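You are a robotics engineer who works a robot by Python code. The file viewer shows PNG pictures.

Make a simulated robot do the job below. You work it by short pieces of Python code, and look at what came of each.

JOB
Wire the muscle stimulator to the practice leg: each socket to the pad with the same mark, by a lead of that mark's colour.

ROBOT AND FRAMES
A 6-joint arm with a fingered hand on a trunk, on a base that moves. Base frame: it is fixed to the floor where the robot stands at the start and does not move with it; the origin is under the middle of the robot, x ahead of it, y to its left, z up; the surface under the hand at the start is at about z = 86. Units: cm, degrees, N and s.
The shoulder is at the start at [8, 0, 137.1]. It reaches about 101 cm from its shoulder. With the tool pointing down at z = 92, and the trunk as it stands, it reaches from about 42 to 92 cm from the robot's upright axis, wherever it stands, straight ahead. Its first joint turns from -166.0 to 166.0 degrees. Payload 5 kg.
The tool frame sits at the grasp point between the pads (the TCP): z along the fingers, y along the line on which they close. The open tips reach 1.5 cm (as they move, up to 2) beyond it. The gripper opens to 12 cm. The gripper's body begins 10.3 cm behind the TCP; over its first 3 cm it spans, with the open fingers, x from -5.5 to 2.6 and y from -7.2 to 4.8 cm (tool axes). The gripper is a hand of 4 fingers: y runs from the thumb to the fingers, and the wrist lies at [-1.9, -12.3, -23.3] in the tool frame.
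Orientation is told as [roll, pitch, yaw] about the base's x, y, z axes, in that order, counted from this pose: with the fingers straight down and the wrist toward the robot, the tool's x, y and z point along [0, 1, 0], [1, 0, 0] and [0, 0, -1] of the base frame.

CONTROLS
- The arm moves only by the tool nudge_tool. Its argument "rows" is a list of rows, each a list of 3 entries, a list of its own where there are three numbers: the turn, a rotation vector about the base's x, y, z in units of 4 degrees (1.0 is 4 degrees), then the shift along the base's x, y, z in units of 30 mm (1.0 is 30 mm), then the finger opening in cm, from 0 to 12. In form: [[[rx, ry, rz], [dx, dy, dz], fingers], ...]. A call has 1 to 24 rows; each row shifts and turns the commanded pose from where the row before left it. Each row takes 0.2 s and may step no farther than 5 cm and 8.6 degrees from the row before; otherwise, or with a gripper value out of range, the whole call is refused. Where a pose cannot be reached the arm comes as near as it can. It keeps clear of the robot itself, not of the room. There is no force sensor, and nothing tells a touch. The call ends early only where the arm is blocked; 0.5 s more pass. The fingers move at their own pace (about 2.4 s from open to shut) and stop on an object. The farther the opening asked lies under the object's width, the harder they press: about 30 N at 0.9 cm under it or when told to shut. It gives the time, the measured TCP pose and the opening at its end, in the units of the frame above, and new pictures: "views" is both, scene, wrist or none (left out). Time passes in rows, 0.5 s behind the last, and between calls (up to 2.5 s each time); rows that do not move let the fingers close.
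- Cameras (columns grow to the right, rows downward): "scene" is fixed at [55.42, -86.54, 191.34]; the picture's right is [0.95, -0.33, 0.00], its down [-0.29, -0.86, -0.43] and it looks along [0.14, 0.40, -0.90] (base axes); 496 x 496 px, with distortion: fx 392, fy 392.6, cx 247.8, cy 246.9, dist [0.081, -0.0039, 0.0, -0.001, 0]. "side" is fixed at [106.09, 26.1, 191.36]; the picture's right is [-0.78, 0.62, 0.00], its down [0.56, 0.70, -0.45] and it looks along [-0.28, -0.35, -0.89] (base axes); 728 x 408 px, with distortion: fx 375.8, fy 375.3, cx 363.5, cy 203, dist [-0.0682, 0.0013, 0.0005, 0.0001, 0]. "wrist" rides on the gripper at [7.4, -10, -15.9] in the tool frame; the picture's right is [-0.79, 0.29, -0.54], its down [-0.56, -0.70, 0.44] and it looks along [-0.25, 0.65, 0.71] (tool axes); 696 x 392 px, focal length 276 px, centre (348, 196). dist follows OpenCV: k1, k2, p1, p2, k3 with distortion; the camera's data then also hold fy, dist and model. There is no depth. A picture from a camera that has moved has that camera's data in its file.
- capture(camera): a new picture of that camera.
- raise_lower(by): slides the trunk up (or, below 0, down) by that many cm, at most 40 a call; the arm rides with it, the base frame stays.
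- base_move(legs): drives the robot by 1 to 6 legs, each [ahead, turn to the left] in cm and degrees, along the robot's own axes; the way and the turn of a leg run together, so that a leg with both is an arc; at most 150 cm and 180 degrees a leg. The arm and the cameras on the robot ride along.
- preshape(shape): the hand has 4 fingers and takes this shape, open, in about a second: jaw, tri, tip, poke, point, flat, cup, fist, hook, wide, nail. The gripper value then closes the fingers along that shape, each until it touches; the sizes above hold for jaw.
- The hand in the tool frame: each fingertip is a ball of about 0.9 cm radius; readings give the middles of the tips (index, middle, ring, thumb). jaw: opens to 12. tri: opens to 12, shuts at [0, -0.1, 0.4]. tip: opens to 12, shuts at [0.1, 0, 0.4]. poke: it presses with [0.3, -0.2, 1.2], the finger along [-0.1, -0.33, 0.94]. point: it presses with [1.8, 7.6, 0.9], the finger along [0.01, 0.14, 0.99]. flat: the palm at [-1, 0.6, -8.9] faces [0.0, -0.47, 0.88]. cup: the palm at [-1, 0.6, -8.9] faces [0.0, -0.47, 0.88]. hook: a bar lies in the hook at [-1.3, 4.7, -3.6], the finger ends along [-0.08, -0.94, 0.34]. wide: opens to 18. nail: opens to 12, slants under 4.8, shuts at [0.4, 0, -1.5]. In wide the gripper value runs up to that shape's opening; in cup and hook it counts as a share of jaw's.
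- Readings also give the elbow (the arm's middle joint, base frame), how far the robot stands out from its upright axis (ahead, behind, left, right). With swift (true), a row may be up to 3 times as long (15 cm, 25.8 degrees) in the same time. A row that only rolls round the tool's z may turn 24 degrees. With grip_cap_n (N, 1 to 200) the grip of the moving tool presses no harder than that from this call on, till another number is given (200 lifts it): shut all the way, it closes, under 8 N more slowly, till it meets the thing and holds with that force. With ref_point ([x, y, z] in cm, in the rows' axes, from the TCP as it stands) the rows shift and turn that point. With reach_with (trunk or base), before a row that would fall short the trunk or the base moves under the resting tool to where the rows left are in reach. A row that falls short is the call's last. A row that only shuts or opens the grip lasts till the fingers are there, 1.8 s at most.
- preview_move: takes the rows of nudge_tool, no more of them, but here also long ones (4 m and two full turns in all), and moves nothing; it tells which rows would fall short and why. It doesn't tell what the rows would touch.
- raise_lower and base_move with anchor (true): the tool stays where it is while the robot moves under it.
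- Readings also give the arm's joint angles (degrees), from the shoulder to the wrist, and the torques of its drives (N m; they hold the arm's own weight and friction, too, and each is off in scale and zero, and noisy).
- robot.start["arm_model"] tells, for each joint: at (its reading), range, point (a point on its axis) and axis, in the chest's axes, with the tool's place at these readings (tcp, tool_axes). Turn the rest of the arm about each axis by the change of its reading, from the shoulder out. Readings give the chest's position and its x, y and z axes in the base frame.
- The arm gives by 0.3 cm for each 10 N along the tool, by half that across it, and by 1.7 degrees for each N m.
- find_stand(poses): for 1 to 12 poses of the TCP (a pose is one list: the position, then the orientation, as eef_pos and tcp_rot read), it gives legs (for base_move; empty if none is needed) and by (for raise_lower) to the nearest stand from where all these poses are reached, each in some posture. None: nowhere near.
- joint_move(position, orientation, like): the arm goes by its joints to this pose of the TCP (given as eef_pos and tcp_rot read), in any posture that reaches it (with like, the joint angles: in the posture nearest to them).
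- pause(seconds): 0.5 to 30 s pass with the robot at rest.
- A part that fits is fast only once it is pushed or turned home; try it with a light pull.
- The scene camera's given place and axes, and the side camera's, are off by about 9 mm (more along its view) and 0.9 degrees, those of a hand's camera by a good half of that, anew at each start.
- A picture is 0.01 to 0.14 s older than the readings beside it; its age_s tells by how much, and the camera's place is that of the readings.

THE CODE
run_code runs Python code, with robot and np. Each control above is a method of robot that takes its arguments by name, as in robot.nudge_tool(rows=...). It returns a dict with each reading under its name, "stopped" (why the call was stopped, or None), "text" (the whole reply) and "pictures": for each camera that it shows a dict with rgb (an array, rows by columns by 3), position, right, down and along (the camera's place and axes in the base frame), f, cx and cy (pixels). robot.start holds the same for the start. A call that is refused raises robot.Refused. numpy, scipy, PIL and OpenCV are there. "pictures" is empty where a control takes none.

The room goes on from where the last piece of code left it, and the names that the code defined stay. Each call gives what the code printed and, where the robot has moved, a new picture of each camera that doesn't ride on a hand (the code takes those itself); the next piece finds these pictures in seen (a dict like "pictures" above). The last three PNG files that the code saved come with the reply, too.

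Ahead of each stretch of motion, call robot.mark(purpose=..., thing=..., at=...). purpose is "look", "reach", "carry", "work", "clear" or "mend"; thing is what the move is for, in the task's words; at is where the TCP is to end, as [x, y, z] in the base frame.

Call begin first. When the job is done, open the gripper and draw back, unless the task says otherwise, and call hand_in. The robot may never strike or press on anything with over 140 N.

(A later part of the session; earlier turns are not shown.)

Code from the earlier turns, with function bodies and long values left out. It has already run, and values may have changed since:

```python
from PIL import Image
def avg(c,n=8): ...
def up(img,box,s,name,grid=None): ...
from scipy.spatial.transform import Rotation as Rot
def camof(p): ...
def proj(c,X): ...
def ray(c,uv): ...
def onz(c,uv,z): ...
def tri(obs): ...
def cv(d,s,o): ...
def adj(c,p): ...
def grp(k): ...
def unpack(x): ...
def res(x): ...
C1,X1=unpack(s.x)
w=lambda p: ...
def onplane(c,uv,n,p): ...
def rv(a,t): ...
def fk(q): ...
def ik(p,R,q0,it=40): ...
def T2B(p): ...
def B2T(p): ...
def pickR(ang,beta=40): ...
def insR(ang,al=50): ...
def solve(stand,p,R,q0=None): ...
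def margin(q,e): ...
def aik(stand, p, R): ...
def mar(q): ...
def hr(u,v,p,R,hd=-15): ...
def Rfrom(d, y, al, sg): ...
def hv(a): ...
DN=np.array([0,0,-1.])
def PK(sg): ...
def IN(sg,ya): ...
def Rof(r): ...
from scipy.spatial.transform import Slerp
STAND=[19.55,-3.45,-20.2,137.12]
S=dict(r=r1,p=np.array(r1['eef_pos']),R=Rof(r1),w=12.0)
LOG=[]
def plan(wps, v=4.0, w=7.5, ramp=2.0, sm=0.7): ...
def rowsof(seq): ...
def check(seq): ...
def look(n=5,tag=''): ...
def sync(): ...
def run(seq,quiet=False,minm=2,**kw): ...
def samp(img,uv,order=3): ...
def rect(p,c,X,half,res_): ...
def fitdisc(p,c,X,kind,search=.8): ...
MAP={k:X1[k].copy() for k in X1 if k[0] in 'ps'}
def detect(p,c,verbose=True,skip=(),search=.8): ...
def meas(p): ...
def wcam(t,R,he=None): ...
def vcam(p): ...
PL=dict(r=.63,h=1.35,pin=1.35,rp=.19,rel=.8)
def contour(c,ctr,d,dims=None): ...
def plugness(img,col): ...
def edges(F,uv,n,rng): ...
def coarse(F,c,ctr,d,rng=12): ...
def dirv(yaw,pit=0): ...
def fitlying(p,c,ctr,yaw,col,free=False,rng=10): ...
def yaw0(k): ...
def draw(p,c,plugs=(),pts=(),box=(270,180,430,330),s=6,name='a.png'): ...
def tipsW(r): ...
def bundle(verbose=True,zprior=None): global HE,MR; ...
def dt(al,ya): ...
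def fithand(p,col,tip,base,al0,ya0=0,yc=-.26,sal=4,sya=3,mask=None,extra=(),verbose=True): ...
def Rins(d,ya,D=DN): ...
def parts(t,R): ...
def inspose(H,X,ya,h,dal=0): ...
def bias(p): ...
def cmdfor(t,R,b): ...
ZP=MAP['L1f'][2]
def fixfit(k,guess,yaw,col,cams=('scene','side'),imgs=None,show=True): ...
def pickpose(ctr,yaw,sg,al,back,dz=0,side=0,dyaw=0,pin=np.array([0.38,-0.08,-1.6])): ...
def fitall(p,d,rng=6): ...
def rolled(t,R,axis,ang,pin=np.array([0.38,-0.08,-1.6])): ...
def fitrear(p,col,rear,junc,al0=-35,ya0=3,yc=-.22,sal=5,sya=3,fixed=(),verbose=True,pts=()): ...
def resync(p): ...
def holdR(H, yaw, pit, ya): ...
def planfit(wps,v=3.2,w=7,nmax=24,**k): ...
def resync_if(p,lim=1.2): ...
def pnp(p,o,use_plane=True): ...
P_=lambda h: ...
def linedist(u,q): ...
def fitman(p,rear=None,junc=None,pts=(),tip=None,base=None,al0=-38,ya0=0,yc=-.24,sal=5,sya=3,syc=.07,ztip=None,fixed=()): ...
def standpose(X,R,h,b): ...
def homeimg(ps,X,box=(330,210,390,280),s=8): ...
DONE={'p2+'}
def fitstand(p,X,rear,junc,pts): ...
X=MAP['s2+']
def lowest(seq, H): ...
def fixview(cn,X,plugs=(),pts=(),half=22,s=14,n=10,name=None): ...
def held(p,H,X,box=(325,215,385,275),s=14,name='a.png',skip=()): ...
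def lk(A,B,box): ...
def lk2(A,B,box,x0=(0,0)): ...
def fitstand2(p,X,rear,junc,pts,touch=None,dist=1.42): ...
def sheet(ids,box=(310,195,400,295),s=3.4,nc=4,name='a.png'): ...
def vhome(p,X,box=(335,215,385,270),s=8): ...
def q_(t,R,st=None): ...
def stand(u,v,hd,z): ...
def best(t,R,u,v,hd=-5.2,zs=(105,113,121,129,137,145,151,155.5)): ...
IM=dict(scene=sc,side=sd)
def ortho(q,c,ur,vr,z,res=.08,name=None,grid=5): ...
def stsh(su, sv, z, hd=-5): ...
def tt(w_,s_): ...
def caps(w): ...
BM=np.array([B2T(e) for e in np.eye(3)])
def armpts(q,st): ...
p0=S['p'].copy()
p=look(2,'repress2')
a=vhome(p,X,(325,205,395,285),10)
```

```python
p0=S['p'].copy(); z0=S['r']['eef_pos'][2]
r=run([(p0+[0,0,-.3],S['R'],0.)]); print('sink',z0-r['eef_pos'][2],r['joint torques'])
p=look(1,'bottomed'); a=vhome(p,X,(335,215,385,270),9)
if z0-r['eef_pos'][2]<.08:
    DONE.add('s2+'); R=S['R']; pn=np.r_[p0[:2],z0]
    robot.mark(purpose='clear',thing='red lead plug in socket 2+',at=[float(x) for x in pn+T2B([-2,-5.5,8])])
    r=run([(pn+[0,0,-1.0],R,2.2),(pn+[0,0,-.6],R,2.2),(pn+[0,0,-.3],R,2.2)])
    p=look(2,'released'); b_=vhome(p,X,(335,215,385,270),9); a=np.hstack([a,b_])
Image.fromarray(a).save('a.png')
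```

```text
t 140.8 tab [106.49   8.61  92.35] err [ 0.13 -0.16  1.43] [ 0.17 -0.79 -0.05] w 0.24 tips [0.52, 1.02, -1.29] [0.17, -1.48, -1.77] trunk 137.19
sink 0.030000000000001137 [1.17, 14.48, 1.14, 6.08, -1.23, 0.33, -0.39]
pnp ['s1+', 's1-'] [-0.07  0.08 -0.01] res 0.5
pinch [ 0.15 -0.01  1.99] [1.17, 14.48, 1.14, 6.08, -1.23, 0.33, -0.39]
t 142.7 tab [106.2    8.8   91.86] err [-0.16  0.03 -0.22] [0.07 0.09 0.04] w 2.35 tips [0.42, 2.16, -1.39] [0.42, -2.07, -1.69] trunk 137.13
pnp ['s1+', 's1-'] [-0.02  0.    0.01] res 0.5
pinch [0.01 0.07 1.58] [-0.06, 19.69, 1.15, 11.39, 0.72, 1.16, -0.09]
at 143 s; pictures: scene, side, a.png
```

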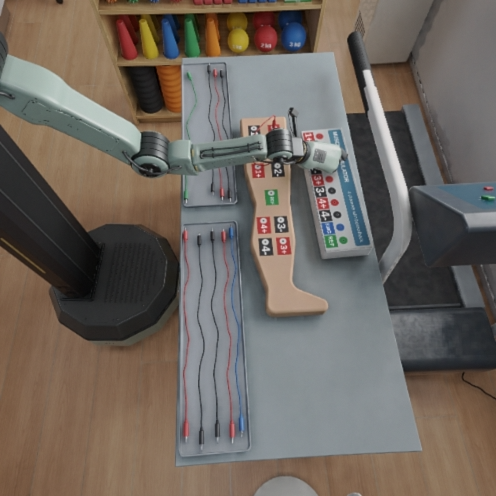

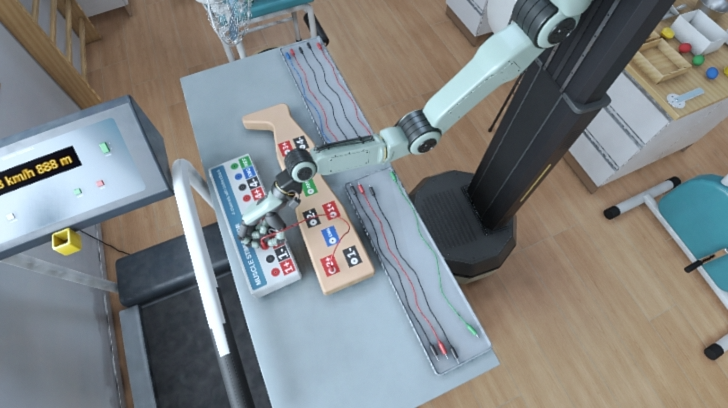

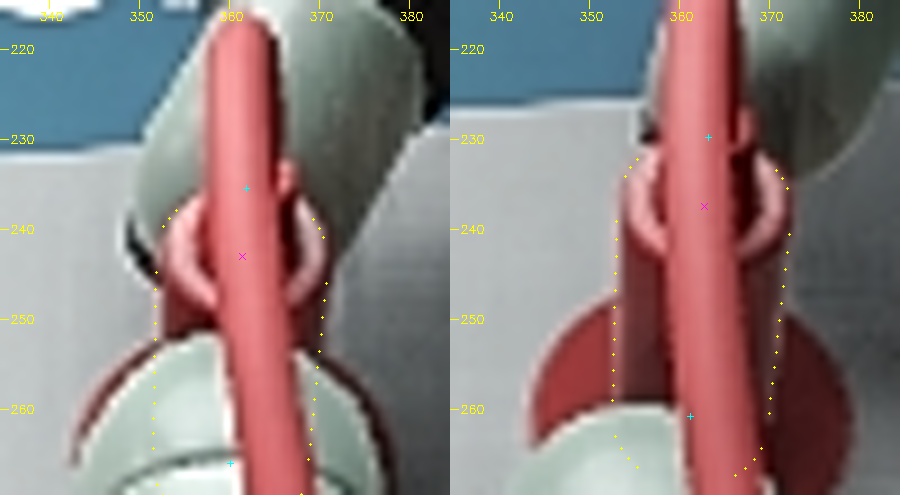

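```python
R=S['R']; pn=S['p'].copy()
c3,y3=fixfit('L3f',T2B([70.3,54.5,ZP]),90,'black',imgs=IM)
th,Rh=pickpose(c3,90,1,70,.6,.2); th=th+T2B([-.8,-.5,5.5])
Rm=Slerp([0,1],Rot.from_matrix([R,Rh]))
seq=plan([(pn+hv(-110)*2.2+[0,0,.5],R,2.3,.4),(pn+T2B([-1,-4.8,2.6]),R,2.3,.5),(pn+T2B([-2.5,-5,9]),R,2.3,.8),(T2B([100,12,107]),Rm(.15).as_matrix(),2.3),(T2B([76,47,100]),Rm(.9).as_matrix(),2.3),(th,Rh,2.3,.6)],v=4.6,ramp=2); print(check(seq))
r=run(seq[:7],quiet=True) if False else None
robot.mark(purpose='reach',thing='black lead, far plug',at=[float(x) for x in th])
r=run(seq)
p=look(6,'hov L3f'); 
F=fitall(p,{'L3f':(c3,90),'L2f':(T2B([72.4,52.3,ZP]),90),'L1f':(T2B([74.8,51.7,ZP]),90),'L5f':(T2B([62.8,51.7,ZP]),108)})
draw(p,vcam(p),[(c,dirv(y)) for c,y in F.values()],[],(230,120,450,380),4,'a.png')
sc=avg('scene',6); sd=avg('side',6); IM=dict(scene=sc,side=sd)
Image.fromarray(np.vstack([ortho(sc,C1['scene'],(76,116),(-50,35),91.11,.1),ortho(sd,C1['side'],(76,116),(-50,35),91.11,.1)])).save('b.png')
```

```text
L3f scene [70.23 54.79] 88.4 0.7
L3f side [69.98 54.43] 88.0 0.69
(23, 'margin', np.float64(26.1), 'min|q6|', 55, 'maxstep', 6)
t 147.9 tab [69.34 53.73 91.19] err [-0.05  0.02 -0.18] [ 0.3 -0.1  0. ] w 2.3 tips [0.39, 2.06, -1.54] [0.42, -2.07, -1.69] trunk 137.13
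L3f [70.02 54.5 ] 91.5 17 0.23
L2f [72.5  52.32] 90.3 38 0.09
L1f [74.96 51.  ] 94.6 16 0.1
L5f [63.1  51.35] 105.7 38 0.09
at 148 s; pictures: scene, side, a.png, b.png
```

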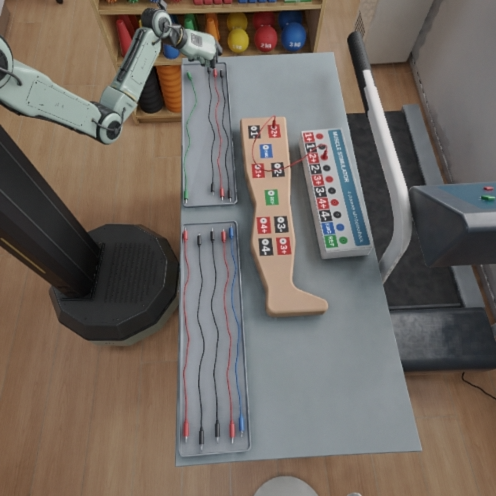

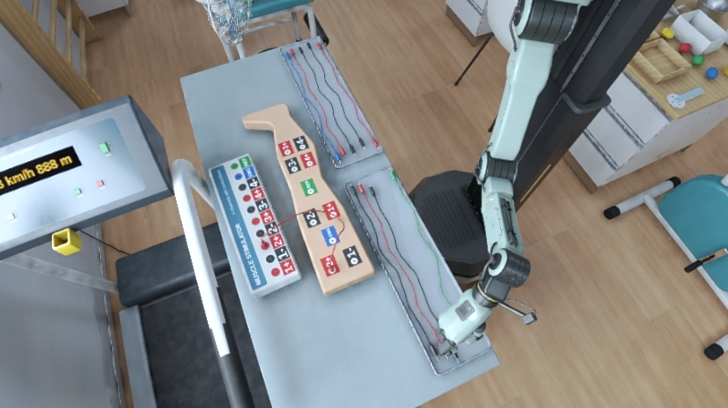

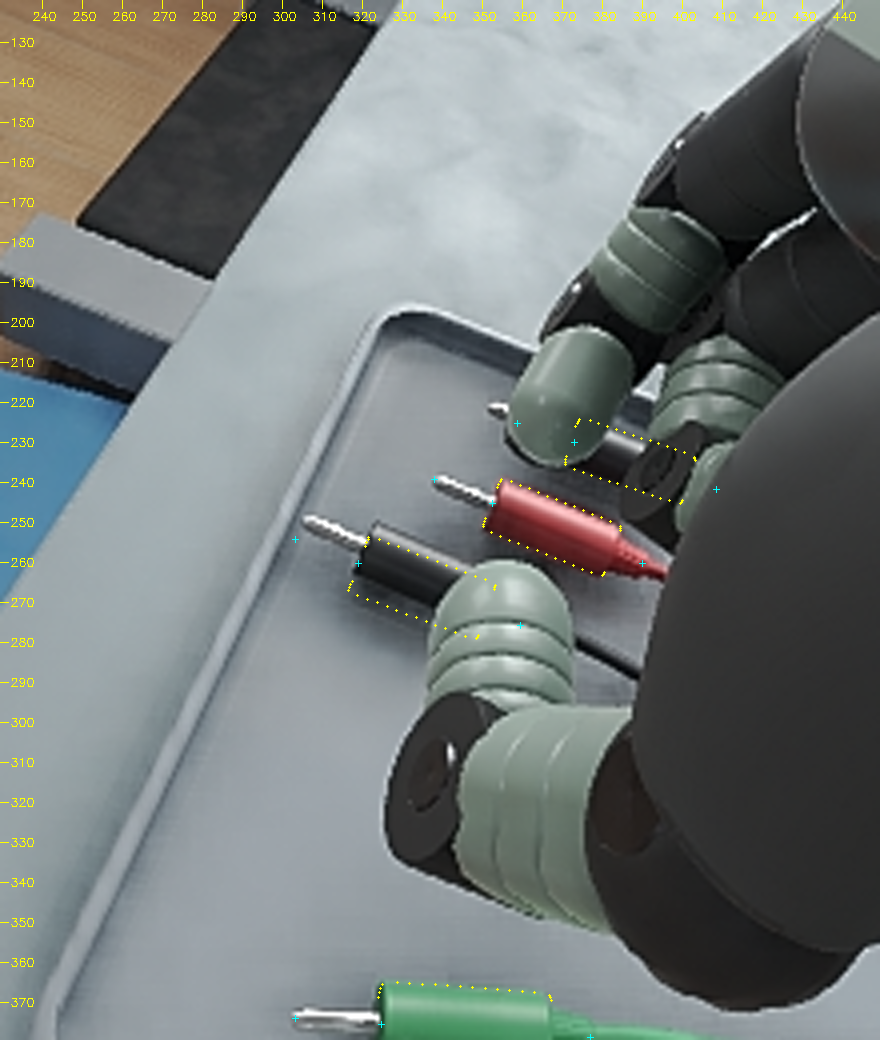

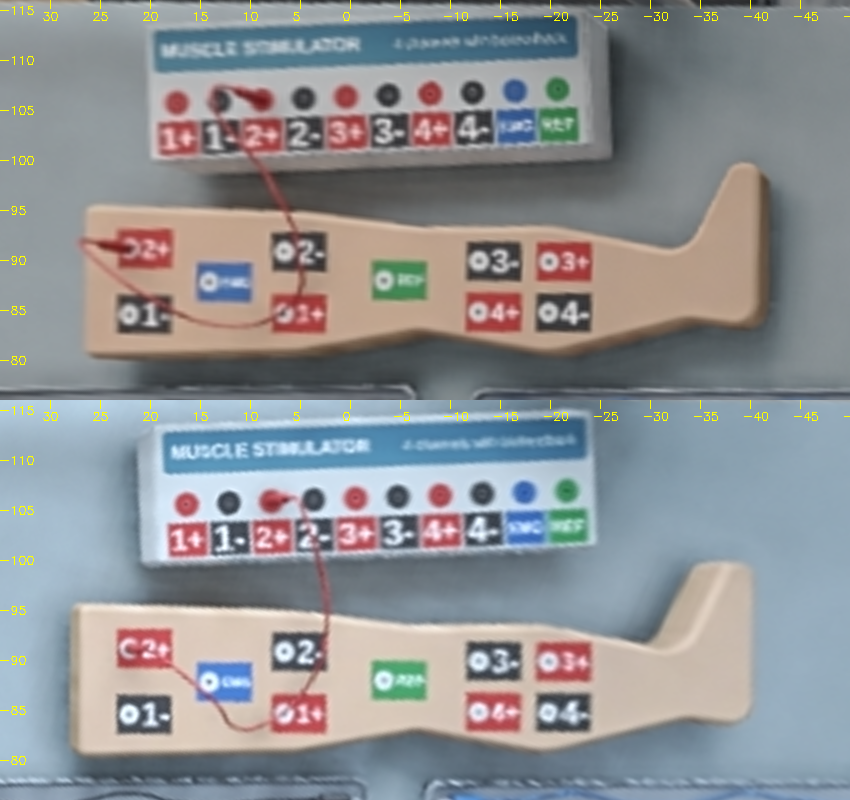

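```python
def bypin(c,tip,base,z=None):
    z=ZP if z is None else z
    a,b=onz(c,[tip,base],z); d=a-b; L=np.linalg.norm(d); d/=L; y=np.degrees(np.arctan2(B2T(d)[1],B2T(d)[0])); ctr=(a+b)/2-d*(PL['h']+PL['pin']/2)
    print('bypin',B2T(ctr),round(y,1),'pin len %.2f'%L); return ctr,y
def plug2(c,tip,rear,z=None,s=None):   # from pin tip and a point s behind the centre on the axis
    z=ZP if z is None else z
    a,b=onz(c,[tip,rear],z); d=a-b; L=np.linalg.norm(d); d/=L; y=np.degrees(np.arctan2(B2T(d)[1],B2T(d)[0])); ctr=a-d*(PL['h']+PL['pin'])
    print('plug2',B2T(ctr),round(y,1),'len %.2f'%L); return ctr,y
c=vcam(p)
F['L3f']=bypin(c,(305.3,249.2),(321.0,255.4)); plug2(c,(305.3,249.2),(374,280.5))
print('L1f tip',B2T(onz(c,[(351.3,221.5)],ZP)))
print('rim',B2T(onz(c,[(321.5,201),(300,243),(241,357),(338,196.5),(362,207)],87.5)))
def sd_cyl(P,ctr,d,h,r):
    v=P-ctr; s=v@d; q=np.linalg.norm(v-np.outer(s,d),axis=1)-r; a=np.abs(s)-h
    return np.hypot(np.maximum(q,0),np.maximum(a,0))+np.minimum(np.maximum(q,a),0)
def sd_plug(P,ctr,d):
    return np.minimum.reduce([sd_cyl(P,ctr,d,1.37,.59),sd_cyl(P,ctr-1.76*d,d,.39,.33),sd_cyl(P,ctr+2.06*d,d,.69,.19)])
def sd_box(Pt,lo,hi):
    lo=np.array(lo,float);hi=np.array(hi,float); q=np.abs(Pt-(lo+hi)/2)-(hi-lo)/2
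    return np.linalg.norm(np.maximum(q,0),axis=1)+np.minimum(q.max(1),0)
TR={'L':[60.7,76.9,-4.1,57.2],'R':[60.3,76.8,-71.5,-10.5]}   # rim centre lines u0,u1,v0,v1
ZF=86.72; RIM=87.55
LEGV=np.array([-40.5,-38,-34.5,-31,-25,-19,-12,-7,0,6,26.5]); LEG0=np.array([84,84,84.5,84,82.5,81,82,83,82,80.7,80.7]); LEG1=np.array([99.5,100,99,92,92.3,93.3,93.4,93.3,94.3,95,95.3])
def env(P,lying={},standing=None,floor=True):
    Pt=P@BM; o={}
    for k,(u0,u1,v0,v1) in TR.items():
        w=.22; o['rim'+k]=np.minimum.reduce([sd_box(Pt,(u0-w,v0,80),(u0+w,v1,RIM)),sd_box(Pt,(u1-w,v0,80),(u1+w,v1,RIM)),sd_box(Pt,(u0,v0-w,80),(u1,v0+w,RIM)),sd_box(Pt,(u0,v1-w,80),(u1,v1+w,RIM))])
    if floor: o['table']=sd_box(Pt,(59.6,-73.5,60),(117,61.4,ZF))
    a=np.interp(Pt[:,1],LEGV,LEG0); b=np.interp(Pt[:,1],LEGV,LEG1); q=np.c_[np.abs(Pt[:,0]-(a+b)/2)-(b-a)/2,np.abs(Pt[:,1]+7)-33.7,Pt[:,2]-91.11]
    o['leg']=np.linalg.norm(np.maximum(q,0),axis=1)+np.minimum(q.max(1),0)
    o['stim']=sd_box(Pt+np.outer((Pt[:,1])*.036,[1,0,0]),(100.2,-24.2,80),(113.8,20,91.89))
    o['rail']=sd_box(Pt,(119,-40,80),(124,70,103.5))
    for k,(c_,y) in lying.items(): o[k]=sd_plug(P,c_,dirv(y))
    for k in (DONE if standing is None else standing): o[k]=sd_plug(P,MAP[k]+[0,0,1.37],DN)
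    return o
def clear(t,R,w,lying={},standing=None,floor=True,skip=(),n=3,arm=False,noparts=()):
    Q,r_,nm=caps(w); P=t+Q@R.T
    if arm:
        q=aik(STAND,t,R)
        if q is not None: A,ra=armpts(q,STAND); P=np.r_[P,A]; r_=np.r_[r_,ra]; nm=np.r_[nm,['arm']*len(A)]
    m=~np.isin(nm,noparts); P=P[m];r_=r_[m];nm=nm[m]
    o=[]
    for k,v in env(P,lying,standing,floor).items():
        if k in skip: continue
        i=(v-r_).argmin(); o.append((round(float((v-r_)[i]),2),k,str(nm[i])))
    return sorted(o)[:n]
def ppose(g,hd,dz=.2,roll=0,al=70):
    # pinch centre over the floor point g (base xy), plug heading hd; roll>0 lifts the index side
    t,R=pickpose(np.r_[g[:2],ZP],hd,1,al,0,dz); return rolled(t,R,hv(hd+180),roll)
t,R=ppose(T2B([67.5,53.85,0]),90,.2,5); print(B2T(R[:,1]))
ly={k:v for k,v in F.items() if k!='L3f'}
for u in(68.6,68.2,67.8,67.4):
    for hd in(70,80,90,100,110):
        print(u,hd,clear(*ppose(T2B([u,53.9,0]),hd,.25),1.8,ly,floor=False),clear(*ppose(T2B([u,53.9,0]),hd,.25),1.8,{},n=1))
```

```text
bypin [70.48 54.53 87.31] 90.7 pin len 1.39
plug2 [70.32 54.54 87.31] 87.5 len 6.18
L1f tip [[74.82 54.53 87.31]]
rim [[75.58 57.84 87.5 ]
 [70.68 57.89 87.5 ]
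 [61.92 58.   87.5 ]
 [76.86 56.6  87.5 ]
 [76.77 54.06 87.5 ]]
[ 1.   -0.    0.09]
68.6 70 [(-0.7, 'L2f', 'idx1'), (1.03, 'L1f', 'idx2'), (1.03, 'rimL', 'th1')] [(-0.23, 'table', 'idx1')]
68.6 80 [(-0.78, 'L2f', 'idx1'), (0.7, 'L5f', 'th2'), (0.84, 'L1f', 'idx2')] [(-0.23, 'table', 'idx1')]
68.6 90 [(-0.75, 'L2f', 'idx1'), (0.25, 'L5f', 'th1'), (1.04, 'L1f', 'idx2')] [(-0.23, 'table', 'idx1')]
68.6 100 [(-0.39, 'L2f', 'idx1'), (0.14, 'L5f', 'th1'), (1.12, 'L1f', 'idx2')] [(-0.23, 'table', 'idx1')]
68.6 110 [(-0.34, 'L2f', 'idx1'), (0.21, 'L5f', 'th1'), (0.95, 'L1f', 'ring')] [(-0.23, 'table', 'idx1')]
68.2 70 [(-0.44, 'L2f', 'idx1'), (0.8, 'L5f', 'th1'), (1.03, 'rimL', 'th1')] [(-0.23, 'table', 'idx1')]
68.2 80 [(-0.57, 'L2f', 'idx1'), (0.44, 'L5f', 'th1'), (1.1, 'L1f', 'idx2')] [(-0.23, 'table', 'idx1')]
68.2 90 [(-0.59, 'L2f', 'idx1'), (-0.03, 'L5f', 'th1'), (1.25, 'L1f', 'idx2')] [(-0.23, 'table', 'idx1')]
68.2 100 [(-0.2, 'L2f', 'idx1'), (-0.19, 'L5f', 'th1'), (1.38, 'L1f', 'idx2')] [(-0.23, 'table', 'idx1')]
68.2 110 [(-0.13, 'L2f', 'ring'), (-0.13, 'L5f', 'th1'), (1.01, 'rimL', 'idx1')] [(-0.23, 'table', 'idx1')]
67.8 70 [(-0.13, 'L2f', 'idx2'), (0.51, 'L5f', 'th1'), (1.03, 'rimL', 'th1')] [(-0.23, 'table', 'idx1')]
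67.8 80 [(-0.27, 'L2f', 'idx2'), (0.11, 'L5f', 'th1'), (1.38, 'L1f', 'idx2')] [(-0.23, 'table', 'idx1')]
67.8 90 [(-0.33, 'L2f', 'idx2'), (-0.22, 'L5f', 'th1'), (1.46, 'L1f', 'idx2')] [(-0.23, 'table', 'idx1')]
67.8 100 [(-0.49, 'L5f', 'th1'), (0.03, 'L2f', 'idx2'), (1.62, 'L1f', 'idx2')] [(-0.23, 'table', 'idx1')]
67.8 110 [(-0.44, 'L5f', 'th1'), (-0.07, 'L2f', 'ring'), (1.01, 'rimL', 'idx1')] [(-0.23, 'table', 'idx1')]
67.4 70 [(0.16, 'L2f', 'idx2'), (0.27, 'L5f', 'th1'), (1.03, 'rimL', 'th1')] [(-0.23, 'table', 'idx1')]
67.4 80 [(-0.17, 'L5f', 'th1'), (-0.01, 'L2f', 'idx2'), (1.13, 'rimL', 'th2')] [(-0.23, 'table', 'idx1')]
67.4 90 [(-0.29, 'L5f', 'th1'), (-0.08, 'L2f', 'idx2'), (1.14, 'rimL', 'th1')] [(-0.23, 'table', 'idx1')]
67.4 100 [(-0.73, 'L5f', 'th1'), (0.21, 'L2f', 'idx2'), (1.28, 'rimL', 'th1')] [(-0.23, 'table', 'idx1')]
67.4 110 [(-0.69, 'L5f', 'th1'), (0.09, 'L2f', 'ring'), (1.01, 'rimL', 'idx1')] [(-0.23, 'table', 'idx1')]
at 148 s; pictures: none, as the robot has not moved
```

```python
TR['L']=[60.7,76.85,-3.6,58.0]
F['L3f']=(T2B([70.45,54.53,ZP]),89); F['L1f']=(T2B([74.85,51.78,ZP]),90); ly={k:v for k,v in F.items() if k!='L3f'}
for i in(9,10,11,27,28):
    a,b_,r=LOG[i]; print(i,B2T(np.array(r['eef_pos'])-a),tipsW(r)[:,2],r['joint torques'],r['width'])
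def nailpt(t,R,w,f='i'):
    return t+R@np.array((.45,.85+.53*w-.77,-.62) if f=='i' else (.22,-1.3-.33*w+.77,-.85))
def bynail(g,hd,roll,w,f,dz,al=70):
    t,R=ppose(g,hd,dz,roll,al); n=nailpt(t,R,w,f); return t+np.r_[(g-n)[:2],0],R
def mindz(fn,w,ly,m=.05,lo=.2):
    for dz in np.arange(lo,2.5,.04):
        if clear(*fn(dz),w,ly,floor=False,n=1)[0][0]>=m: return dz
    return 9
for hd,roll,v in((70,8,54.4),(80,8,54.4),(90,8,54.4),(100,8,54.2)):
    o=[]
    for u in(71.1,70.5,70,69.5,69,68.5,68.1):
        fn=lambda dz:bynail(T2B([u,v,0]),hd,roll,1.8,'i',dz); dz=mindz(fn,1.8,ly); o.append('%.1f: dz %.2f nail %.2f'%(u,dz,nailpt(*fn(dz),1.8)[2]-ZF))
    print(hd,o)
```

```text
9 [0.1  0.03 0.04] [92.56 92.79] [0.31, 15.6, 0.91, 10.59, -1.14, 0.78, -0.07] 3.4
10 [0.07 0.12 0.16] [87.7  87.83] [0.09, 13.19, 0.96, 9.28, -1.08, 0.51, -0.1] 2.13
11 [0.15 0.12 0.07] [87.37 87.57] [0.07, 14.46, 1.04, 10.82, -0.87, 0.71, -0.09] 0.61
27 [ 0.23 -0.2   0.27] [87.49 87.73] [0.3, 3.61, 0.87, 10.7, -1.83, 0.58, 0.04] 2.0
28 [ 0.09 -0.16  0.21] [87.46 87.89] [-0.02, 4.65, 0.98, 10.18, -2.09, 0.43, 0.03] 0.45
70 ['71.1: dz 1.16 nail 1.01', '70.5: dz 0.88 nail 0.73', '70.0: dz 0.60 nail 0.45', '69.5: dz 0.32 nail 0.17', '69.0: dz 0.20 nail 0.05', '68.5: dz 0.20 nail 0.05', '68.1: dz 0.20 nail 0.05']
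80 ['71.1: dz 1.16 nail 1.01', '70.5: dz 0.92 nail 0.77', '70.0: dz 0.68 nail 0.53', '69.5: dz 0.44 nail 0.29', '69.0: dz 0.72 nail 0.57', '68.5: dz 1.16 nail 1.01', '68.1: dz 1.24 nail 1.09']
90 ['71.1: dz 1.12 nail 0.97', '70.5: dz 0.92 nail 0.77', '70.0: dz 0.68 nail 0.53', '69.5: dz 0.84 nail 0.69', '69.0: dz 1.24 nail 1.09', '68.5: dz 1.36 nail 1.21', '68.1: dz 1.36 nail 1.21']
100 ['71.1: dz 1.20 nail 1.05', '70.5: dz 0.88 nail 0.73', '70.0: dz 0.64 nail 0.49', '69.5: dz 1.20 nail 1.05', '69.0: dz 1.60 nail 1.45', '68.5: dz 1.76 nail 1.61', '68.1: dz 1.76 nail 1.61']
at 148 s; pictures: none, as the robot has not moved
```

```python
b=(T2B([0,0,-.08]),bias(p)[1]); hd=72; w=1.9
W=[bynail(T2B([u,v,0]),hd,ro,w,'i',dz) for u,v,ro,dz in((71.2,54.6,10,2.2),(71.15,54.6,10,1.08),(70.5,54.5,9,.85),(70,54.3,8,.62),(69.4,54.05,5,.45))]+[ppose(T2B([67.4,54.05,0]),hd,.33)]
for t,R in W: print(B2T(t),clear(t,R,w,ly,floor=False,n=2))
robot.mark(purpose='reach',thing='black lead, far plug',at=[float(x) for x in W[-1][0]])
seq=plan([(*cmdfor(*W[0],b),w),(*cmdfor(*W[1],b),w,.35)],v=2,ramp=1,sm=.3)+[(*cmdfor(*x,b),w) for x in W[2:]]; print(check(seq))
r=run(seq); print(tipsW(r),r['joint torques'])
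p=look(4,'down L3f'); draw(p,vcam(p),[],[],(290,180,430,310),6,'a.png'); 
```

```text
[70.24 54.69 87.91] [(1.07, 'L2f', 'idx1'), (1.76, 'rimL', 'th1')]
[70.19 54.69 86.79] [(0.1, 'L2f', 'idx1'), (1.22, 'L1f', 'idx1')]
[69.52 54.6  86.56] [(0.09, 'L2f', 'idx1'), (1.31, 'rimL', 'th1')]
[69.01 54.4  86.32] [(0.06, 'L2f', 'idx1'), (1.01, 'L5f', 'th2')]
[68.37 54.16 86.14] [(-0.01, 'L2f', 'idx1'), (0.55, 'L5f', 'th2')]
[67.53 54.21 86.  ] [(0.14, 'L2f', 'idx2'), (0.3, 'L5f', 'th1')]
(10, 'margin', np.float64(33.1), 'min|q6|', 77, 'maxstep', 10)
t 150.9 tab [67.44 54.2  86.09] err [-0.1  -0.    0.01] [ 0.2  -0.23 -0.15] w 1.94 tips [0.32, 1.89, -1.52] [0.3, -1.95, -1.57] trunk 137.14
[[69.16 53.41 87.63]
 [65.51 54.57 87.66]] [0.15, 15.06, 1.11, 10.74, -1.5, 0.54, -0.08]
at 151 s; pictures: scene, side, a.png
```

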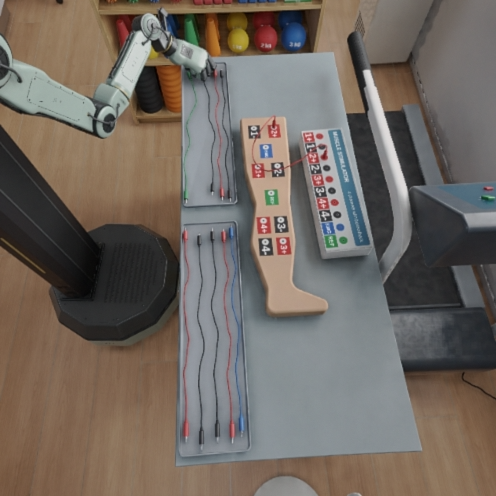

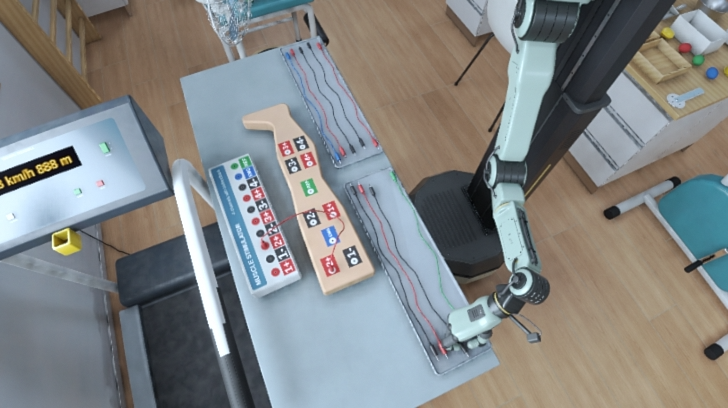

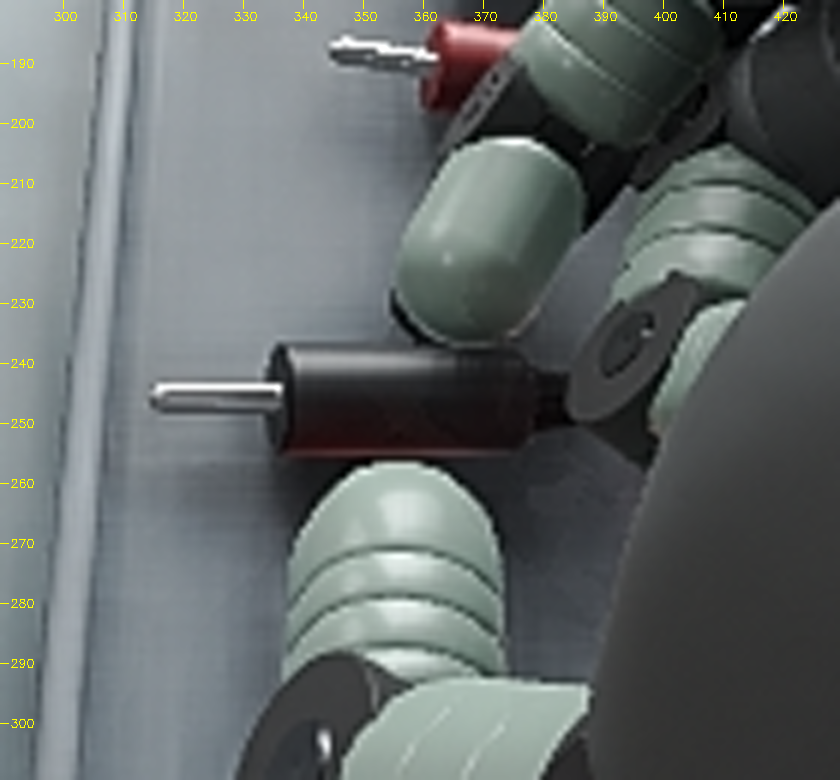

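```python
c=vcam(p); cP,yP=bypin(c,(314.5,245.6),(336.3,245.3)); 
def pinchrel(p,cP,yP):
    t0,R0=p.get('pose') or meas(p); g=t0+R0@np.array([.38,-.08,-1.6]); v=g-cP; hh=np.degrees(np.arctan2(*B2T(R0[:,1])[[1,0]]))+90
    print('pinch: along %.2f  side(+=index) %.2f  dz %.2f  hand hd %.1f plug %.1f'%(v@dirv(yP),v@dirv(yP-90),v[2],hh,yP))
pinchrel(p,cP,yP)
F['L2f']=bypin(c,(344.3,187.3),(362.5,189.8))
print(B2T(onz(c,[(308.5,190),(300,300)],RIM)))
```

```text
bypin [67.67 54.3  87.31] 97.7 pin len 1.42
pinch: along -0.20  side(+=index) -0.39  dz 0.45  hand hd 71.9 plug 97.7
bypin [72.57 52.3  87.31] 91.2 pin len 1.45
[[71.54 57.79 87.55]
 [63.8  57.65 87.55]]
at 151 s; pictures: none, as the robot has not moved
```

```python
b=bias(p); t,R=ppose(T2B([67.5,53.85,0]),77,.2); print(clear(t,R,1.9,{k:v for k,v in F.items() if k!='L3f'},floor=False)); tc,Rc=cmdfor(t,R,(T2B([-.08,0,0]),b[1]))
r=run([(tc,Rc,1.9),(tc,Rc,0.),(tc,Rc,0.)],grip_cap_n=8); print(tipsW(r),r['joint torques'],r['fingertips'])
p=look(3,'closed L3f'); draw(p,vcam(p),[],[],(300,200,410,290),8,'a.png');
```

```text
[(-0.1, 'L5f', 'th1'), (-0.06, 'L2f', 'idx2'), (1.18, 'rimL', 'th2')]
t 152.8 tab [67.56 54.08 85.85] err [-0.15  0.06 -0.02] [-0.06 -0.4   0.01] w 0.7 tips [0.56, 1.11, -1.55] [0.3, -1.54, -1.62] trunk 137.14
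[[68.63 53.83 87.5 ]
 [65.99 54.16 87.47]] [0.21, 14.48, 1.21, 10.03, -1.33, 0.42, -0.06] [[0.56, 1.11, -1.55], [-1.07, -0.41, -6.61], [-3.32, -0.69, -7.4], [0.3, -1.54, -1.62]]
at 153 s; pictures: scene, side, a.png
```

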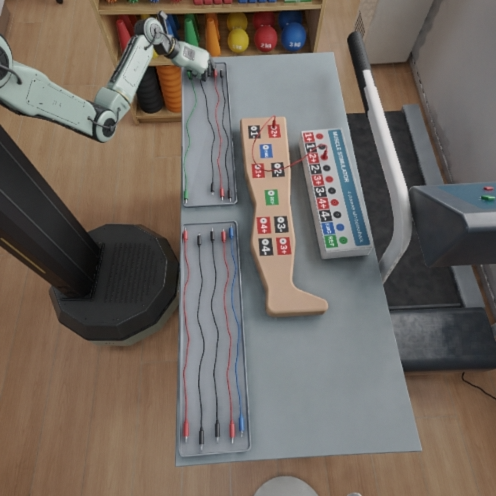

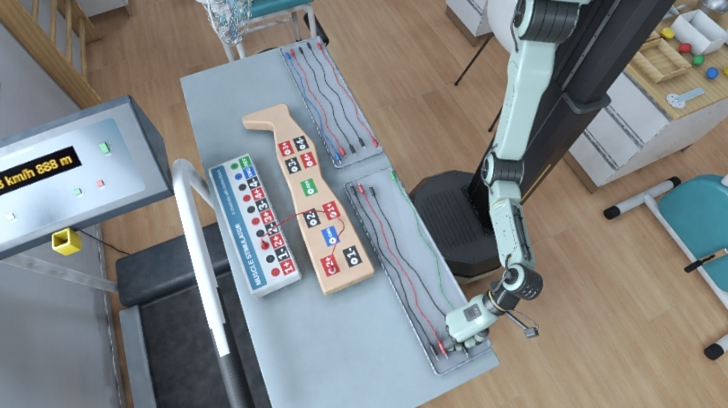

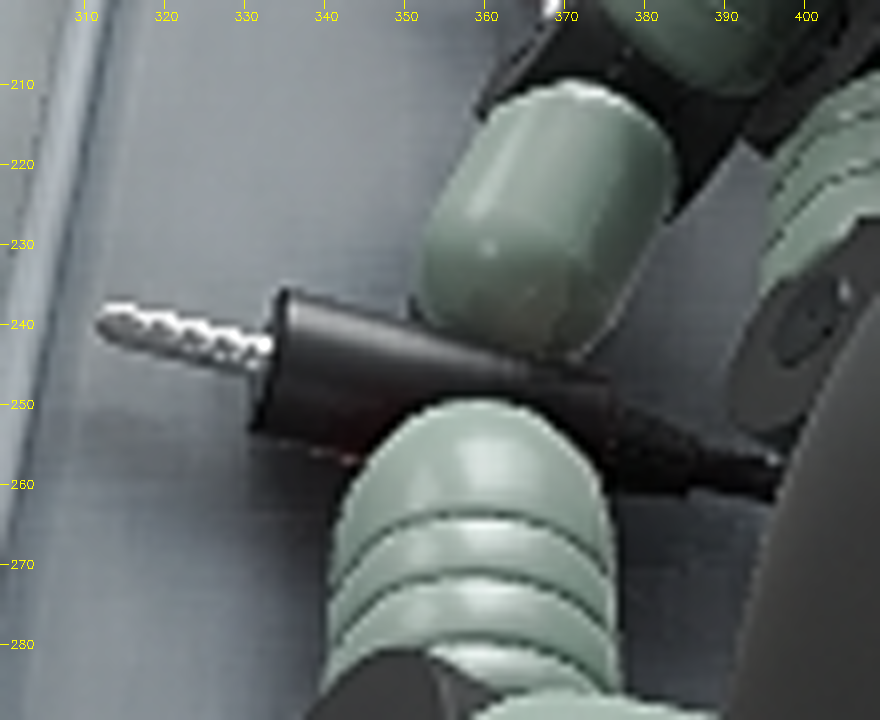

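```python
p0=S['p'].copy(); R=S['R']; X=MAP['s2-']
robot.mark(purpose='carry',thing='black lead plug to socket 2-',at=[float(x) for x in X+[0,0,4]])
Rv=rv([0,0,1],10)@R
seq=[(p0+[0,0,.3],R,0.),(p0+[0,0,.9],R,0.)]; S0=dict(S); S['p']=p0+[0,0,.9]; seq+=plan([(p0+[0,0,2.6],R,0.,.6),(p0+T2B([1.5,5.2,8]),Rv,0.)],v=2.5,ramp=1.5); S.update(S0); print(check(seq))
r=run(seq,grip_cap_n=12)
p=look(4,'lift L3f'); draw(p,vcam(p),[],[],(300,200,410,290),8,'a.png')
sd=avg('side',4); sc=avg('scene',4); Image.fromarray(np.vstack([ortho(sc,C1['scene'],(57,80),(-10,62),ZP,.1),ortho(sd,C1['side'],(57,80),(-10,62),ZP,.1)])).save('b.png')
```

```text
(8, 'margin', np.float64(33.0), 'min|q6|', 79, 'maxstep', 3)
t 154.7 tab [69.18 59.21 93.78] err [-0.02 -0.   -0.09] [ 0.24  0.19 -0.29] w 0.58 tips [0.53, 0.94, -1.5] [0.3, -1.54, -1.62] trunk 137.13
at 155 s; pictures: scene, side, a.png, b.png
```

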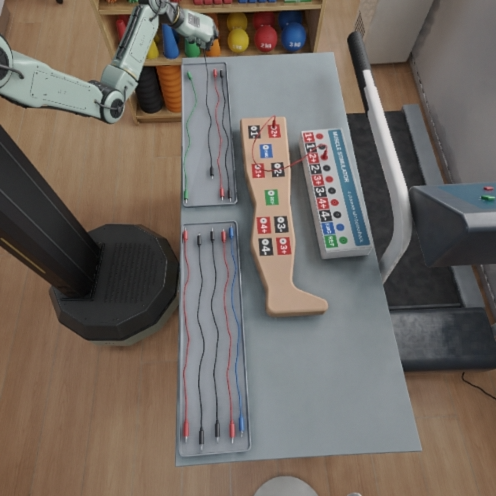

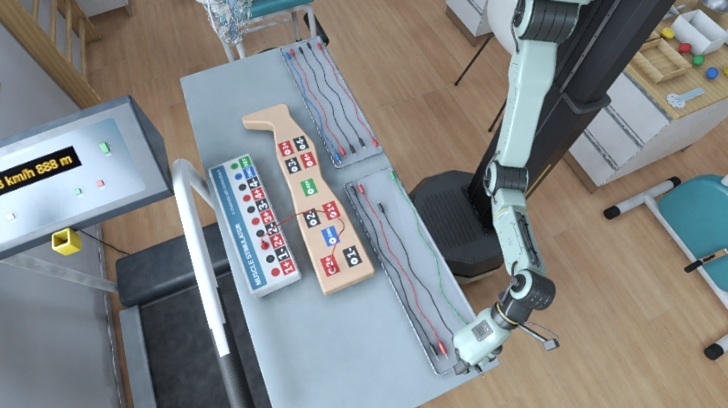

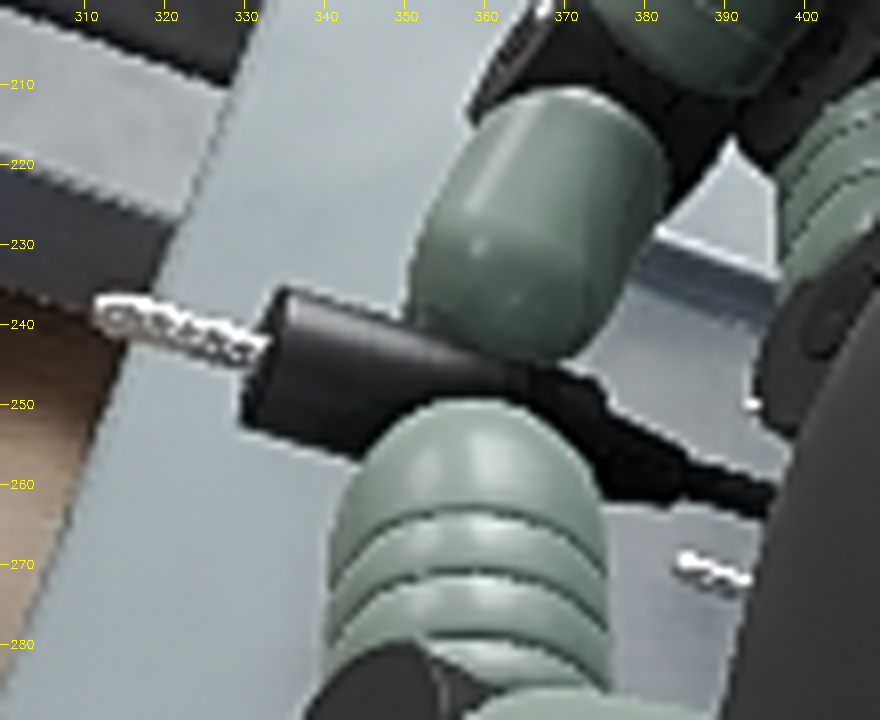

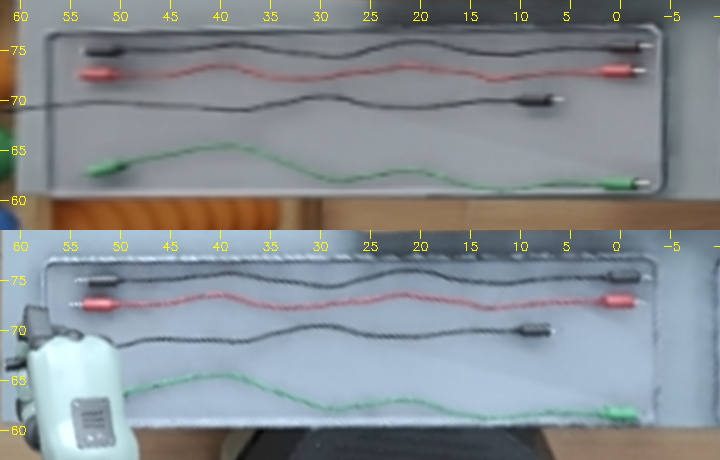

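```python
H=fitman(p,tip=(311.2,238.3),base=(332.6,243.9),junc=(384.8,259.3),pts=[(337,235.8),(348,239.0),(331.5,253),(343,256.8)],al0=72,ya0=-3,sal=4,sya=6,yc=-.27)
t0,R0=meas(p); draw(p,vcam(p),[(t0+R0@H['c'],R0@H['d'])],[],(300,215,400,285),9,'a.png')
for i,(tp,bs,jn) in{16:(None,None,None)}.items(): pass
for ya in(95,100,105,110):
    for dal in(2,5):
        t,R=inspose(H,X,ya,-1.38,dal); q=aik(STAND,t,R); print(ya,dal,None if q is None else q.round(),round(mar(q)),clear(t,R,.5,arm=True,n=4),clear(t,R,1.4,n=1))
```

```text
in hand [ 0.72 -0.35 -1.15 67.86 -5.81] sd [0.05 0.07 0.11 4.15 2.48] tip [ 3.25 -0.62 -0.12] worst 1.7 pinch behind centre 0.45 off axis 0.24
95 2 [   6.   37.   54.   71.  -58. -149.] 23 [(-0.42, 'leg', 'cam'), (-0.29, 's2+', 'idx1'), (0.92, 'stim', 'th1'), (3.97, 'table', 'cam')] [(-0.57, 's2+', 'idx1')]
95 5 [   6.   38.   53.   69.  -60. -146.] 26 [(-0.42, 's2+', 'idx2'), (0.48, 'leg', 'cam'), (0.95, 'stim', 'th1'), (4.87, 'table', 'cam')] [(-0.71, 's2+', 'idx1')]
100 2 [   7.   40.   48.   74.  -63. -155.] 17 [(-0.42, 'leg', 'cam'), (-0.05, 's2+', 'idx1'), (0.92, 'stim', 'th1'), (3.97, 'table', 'cam')] [(-0.42, 'leg', 'cam')]
100 5 [   7.   42.   47.   71.  -64. -151.] 21 [(-0.18, 's2+', 'idx1'), (0.48, 'leg', 'cam'), (0.95, 'stim', 'th1'), (4.87, 'table', 'cam')] [(-0.42, 's2+', 'idx1')]
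105 2 [   8.   45.   39.   76.  -68. -161.] 11 [(-0.42, 'leg', 'cam'), (0.21, 's2+', 'idx1'), (0.92, 'stim', 'th1'), (3.97, 'table', 'cam')] [(-0.42, 'leg', 'cam')]
105 5 [   7.   46.   38.   73.  -69. -158.] 14 [(0.06, 's2+', 'idx1'), (0.48, 'leg', 'cam'), (0.95, 'stim', 'th1'), (4.87, 'table', 'cam')] [(-0.1, 's2+', 'idx1')]
110 2 [   8.   52.   24.   78.  -72. -170.] 2 [(-0.42, 'leg', 'cam'), (0.48, 's2+', 'idx1'), (0.92, 'stim', 'th1'), (3.97, 'table', 'cam')] [(-0.42, 'leg', 'cam')]
110 5 [   8.   55.   21.   76.  -72. -168.] 4 [(0.32, 's2+', 'idx1'), (0.48, 'leg', 'cam'), (0.95, 'stim', 'th1'), (4.87, 'table', 'cam')] [(0.22, 's2+', 'idx1')]
at 155 s; pictures: a.png
```

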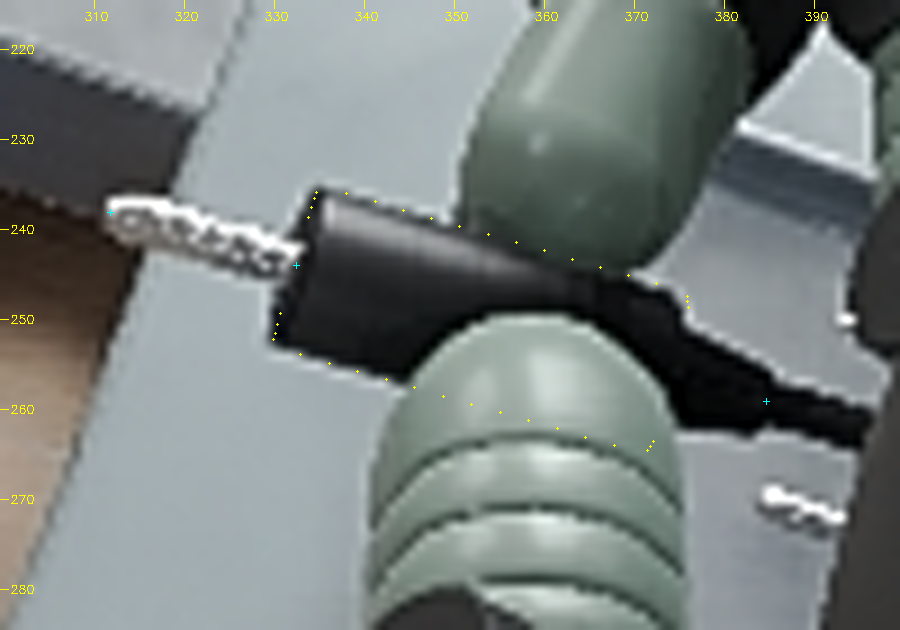

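```python
H=fitman(p,tip=(311.2,238.3),base=(332.6,243.9),junc=(384.8,259.3),pts=[(337,235.8),(348,239.0),(331.5,253),(343,256.8)],al0=71,ya0=-4,sal=2,sya=6,yc=-.29,syc=.05)
def inspose(H,X,ya,h,dal=0,dya=0):
    R=Rins(dt(H['al']-dal,H['ya']+dya),ya); return X+[0,0,h]-R@H['tip'],R
for z in(131,125,119):
  STAND[3]=z
  for ya in(108,114,120):
    for dal,dya in((2,0),(3,2)):
        t,R=inspose(H,X,ya,-1.38,dal,dya); q=aik(STAND,t,R); print(z,ya,dal,dya,None if q is None else q.round(),round(mar(q)),clear(t,R,.5,arm=True,n=4),clear(t,R,1.5,n=1,noparts=('cam',)),None if q is None else B2T(armpts(q,STAND)[0][0]).round())
STAND[3]=137.13
```

```text
in hand [ 0.72 -0.36 -1.18 69.45 -6.73] sd [0.04 0.05 0.08 2.37 1.46] tip [ 3.28 -0.68 -0.22] worst 1.9 pinch behind centre 0.44 off axis 0.23
131 108 2 0 [   8.   45.   47.   75.  -73. -154.] 18 [(-1.08, 'leg', 'cam'), (0.36, 's2+', 'idx1'), (0.83, 'stim', 'th1'), (3.31, 'table', 'cam')] [(-0.1, 'leg', 'stalk')] [ 58.  -6. 105.]
131 108 3 2 [   8.   45.   49.   72.  -74. -152.] 20 [(-0.41, 'leg', 'cam'), (0.26, 's2+', 'idx1'), (0.94, 'stim', 'idx1'), (3.98, 'table', 'cam')] [(0.15, 's2+', 'idx1')] [ 58.  -6. 105.]
131 114 2 0 [   9.   52.   34.   77.  -78. -162.] 10 [(-0.39, 'leg', 'cam'), (0.7, 's2+', 'idx1'), (0.83, 'stim', 'th1'), (3.31, 'table', 'cam')] [(0.07, 'leg', 'stalk')] [ 61.  -7. 109.]
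131 114 3 2 [   9.   51.   37.   74.  -78. -160.] 12 [(0.02, 'leg', 'cam'), (0.61, 's2+', 'idx1'), (0.94, 'stim', 'idx1'), (3.98, 'table', 'cam')] [(0.5, 's2+', 'idx1')] [ 61.  -7. 108.]
131 120 2 0 None -99 [(0.83, 'stim', 'th1'), (1.04, 's2+', 'idx1'), (1.39, 'leg', 'cam'), (3.31, 'table', 'cam')] [(0.8, 'stim', 'th1')] None
131 120 3 2 None -99 [(0.94, 's2+', 'idx1'), (0.94, 'stim', 'idx1'), (1.59, 'leg', 'cam'), (3.98, 'table', 'cam')] [(0.82, 's2+', 'idx1')] None
125 108 2 0 [   8.   45.   57.   72.  -76. -144.] 28 [(-1.08, 'leg', 'cam'), (0.36, 's2+', 'idx1'), (0.83, 'stim', 'th1'), (3.31, 'table', 'cam')] [(-0.1, 'leg', 'stalk')] [59. -6. 99.]
125 108 3 2 [   8.   46.   58.   70.  -77. -143.] 29 [(-0.41, 'leg', 'cam'), (0.26, 's2+', 'idx1'), (0.94, 'stim', 'idx1'), (3.98, 'table', 'cam')] [(0.15, 's2+', 'idx1')] [59. -6. 99.]
125 114 2 0 [   9.   50.   47.   75.  -81. -150.] 22 [(-0.39, 'leg', 'cam'), (0.7, 's2+', 'idx1'), (0.83, 'stim', 'th1'), (3.31, 'table', 'cam')] [(0.07, 'leg', 'stalk')] [ 61.  -7. 102.]
125 114 3 2 [   9.   50.   49.   73.  -81. -150.] 22 [(0.02, 'leg', 'cam'), (0.61, 's2+', 'idx1'), (0.94, 'stim', 'idx1'), (3.98, 'table', 'cam')] [(0.5, 's2+', 'idx1')] [ 61.  -7. 102.]
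125 120 2 0 [  10.   57.   33.   76.  -86. -159.] 13 [(0.83, 'stim', 'th1'), (1.04, 's2+', 'idx1'), (1.39, 'leg', 'cam'), (3.31, 'table', 'cam')] [(0.8, 'stim', 'th1')] [ 63.  -8. 106.]
125 120 3 2 [   9.   57.   36.   74.  -86. -158.] 14 [(0.94, 's2+', 'idx1'), (0.94, 'stim', 'idx1'), (1.59, 'leg', 'cam'), (3.98, 'table', 'cam')] [(0.82, 's2+', 'idx1')] [ 63.  -8. 106.]
119 108 2 0 [   8.   47.   63.   71.  -79. -136.] 36 [(-1.08, 'leg', 'cam'), (0.36, 's2+', 'idx1'), (0.41, 'rimL', 'arm'), (0.57, 'table', 'arm')] [(-0.1, 'leg', 'stalk')] [59. -7. 94.]
119 108 3 2 [   8.   48.   64.   68.  -80. -135.] 35 [(-0.41, 'leg', 'cam'), (0.26, 's2+', 'idx1'), (0.49, 'rimL', 'arm'), (0.77, 'table', 'arm')] [(0.15, 's2+', 'idx1')] [60. -6. 94.]
119 114 2 0 [   9.   52.   55.   74.  -84. -142.] 30 [(-0.39, 'leg', 'cam'), (0.7, 's2+', 'idx1'), (0.83, 'stim', 'th1'), (2.66, 'rimR', 'arm')] [(0.07, 'leg', 'stalk')] [61. -7. 97.]
119 114 3 2 [   9.   52.   56.   72.  -84. -141.] 31 [(0.02, 'leg', 'cam'), (0.61, 's2+', 'idx1'), (0.94, 'stim', 'idx1'), (2.82, 'rimR', 'arm')] [(0.5, 's2+', 'idx1')] [61. -7. 97.]
119 120 2 0 [  10.   57.   44.   76.  -88. -149.] 23 [(0.83, 'stim', 'th1'), (1.04, 's2+', 'idx1'), (1.39, 'leg', 'cam'), (3.31, 'table', 'cam')] [(0.8, 'stim', 'th1')] [ 63.  -8. 100.]
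119 120 3 2 [   9.   57.   45.   74.  -89. -148.] 24 [(0.94, 's2+', 'idx1'), (0.94, 'stim', 'idx1'), (1.59, 'leg', 'cam'), (3.98, 'table', 'cam')] [(0.82, 's2+', 'idx1')] [ 63.  -8. 100.]
at 155 s; pictures: none, as the robot has not moved
```

```python
def trunk(by,anchor=False):
    z0=S['r']['chest position'][2]; e0=np.array(S['r']['eef_pos'])
    r=robot.raise_lower(by=float(by),anchor=anchor) if anchor else robot.raise_lower(by=float(by))
    STAND[3]=r['chest position'][2]; S['r']=r
    if not anchor: S['p']=S['p']+[0,0,by]
    LOG.append((S['p'].copy(),S['R'].copy(),r))
    print('t',r['time_s'],'trunk',STAND[3],'tab',B2T(r['eef_pos']),'err',B2T(np.array(r['eef_pos'])-S['p']),'w',r['width'],r['stopped']); return r
def pathclear(seq,lying={},H=None,skip=(),step=1,arm=True):
    o=[(clear(a,b,w,lying,arm=arm,n=1,skip=skip)[0],i) for i,(a,b,w) in enumerate(seq) if i%step==0]
    return min(o)
def slerp(Ra,Rb,s): return Slerp([0,1],Rot.from_matrix([Ra,Rb]))(s).as_matrix()
YA=119; DAL=2; DYA=1
t,R=inspose(H,X,YA,2.2,DAL,DYA); th=t+[0,0,14]
seq=planfit([(T2B([80,48,104]),slerp(S['R'],R,.3),0.),(T2B([100,15,111]),slerp(S['R'],R,.85),0.),(th,R,0.,.8)],v=3.8,w=7,ramp=2.5); print(check(seq),pathclear(seq))
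print(robot.preview_move(rows=rowsof(seq))['text'][:300])
r=run(seq); r=trunk(-14)
p=look(4,'hov s2-'); o={k:v for k,v in detect(p,vcam(p)).items() if k not in DONE}
t0,R0=meas(p); draw(p,vcam(p),[(t0+R0@H['c'],R0@H['d'])],list(MAP.values()),(230,150,410,330),5,'a.png');
```

```text
(23, 'margin', np.float64(23.6), 'min|q6|', 63, 'maxstep', 12) ((7.42, 'rimL', 'idx1'), 0)
every row is in reach
fingertips at the last pose, as now bent (base frame): [[102.8, -22.2, 111.3], [99.0, -24.7, 114.7], [99.2, -25.2, 117.0], [103.3, -24.6, 111.3]]
t 159.9 tab [106.97   5.1  110.95] err [-0.07 -0.04 -0.14] [ 0.08  0.22 -0.08] w 0.36 tips [0.44, 1.03, -1.39] [0.37, -1.35, -1.74] trunk 137.14
t 162.2 trunk 123.47 tab [106.98   5.1   97.19] err [-0.06 -0.03  0.1 ] w 0.36 None
   s1+ [314.08 173.22] [ 0.   -0.43] r 1.17 n 47 rms 0.050 con 95
   s1- [305.3  186.71] [-0.   -0.26] r 1.15 n 48 rms 0.046 con 113
   s2+ [292.95 205.82] [ 0.05 -0.25] r 1.18 n 42 rms 0.020 con 107
   s3+ [247.97 275.1 ] [ 0.11 -0.13] r 1.19 n 48 rms 0.009 con 135
   s3- [198.61 351.07] [ 0.12 -0.12] r 1.19 n 43 rms 0.006 con 114
at 162 s; pictures: scene, side, a.png
```

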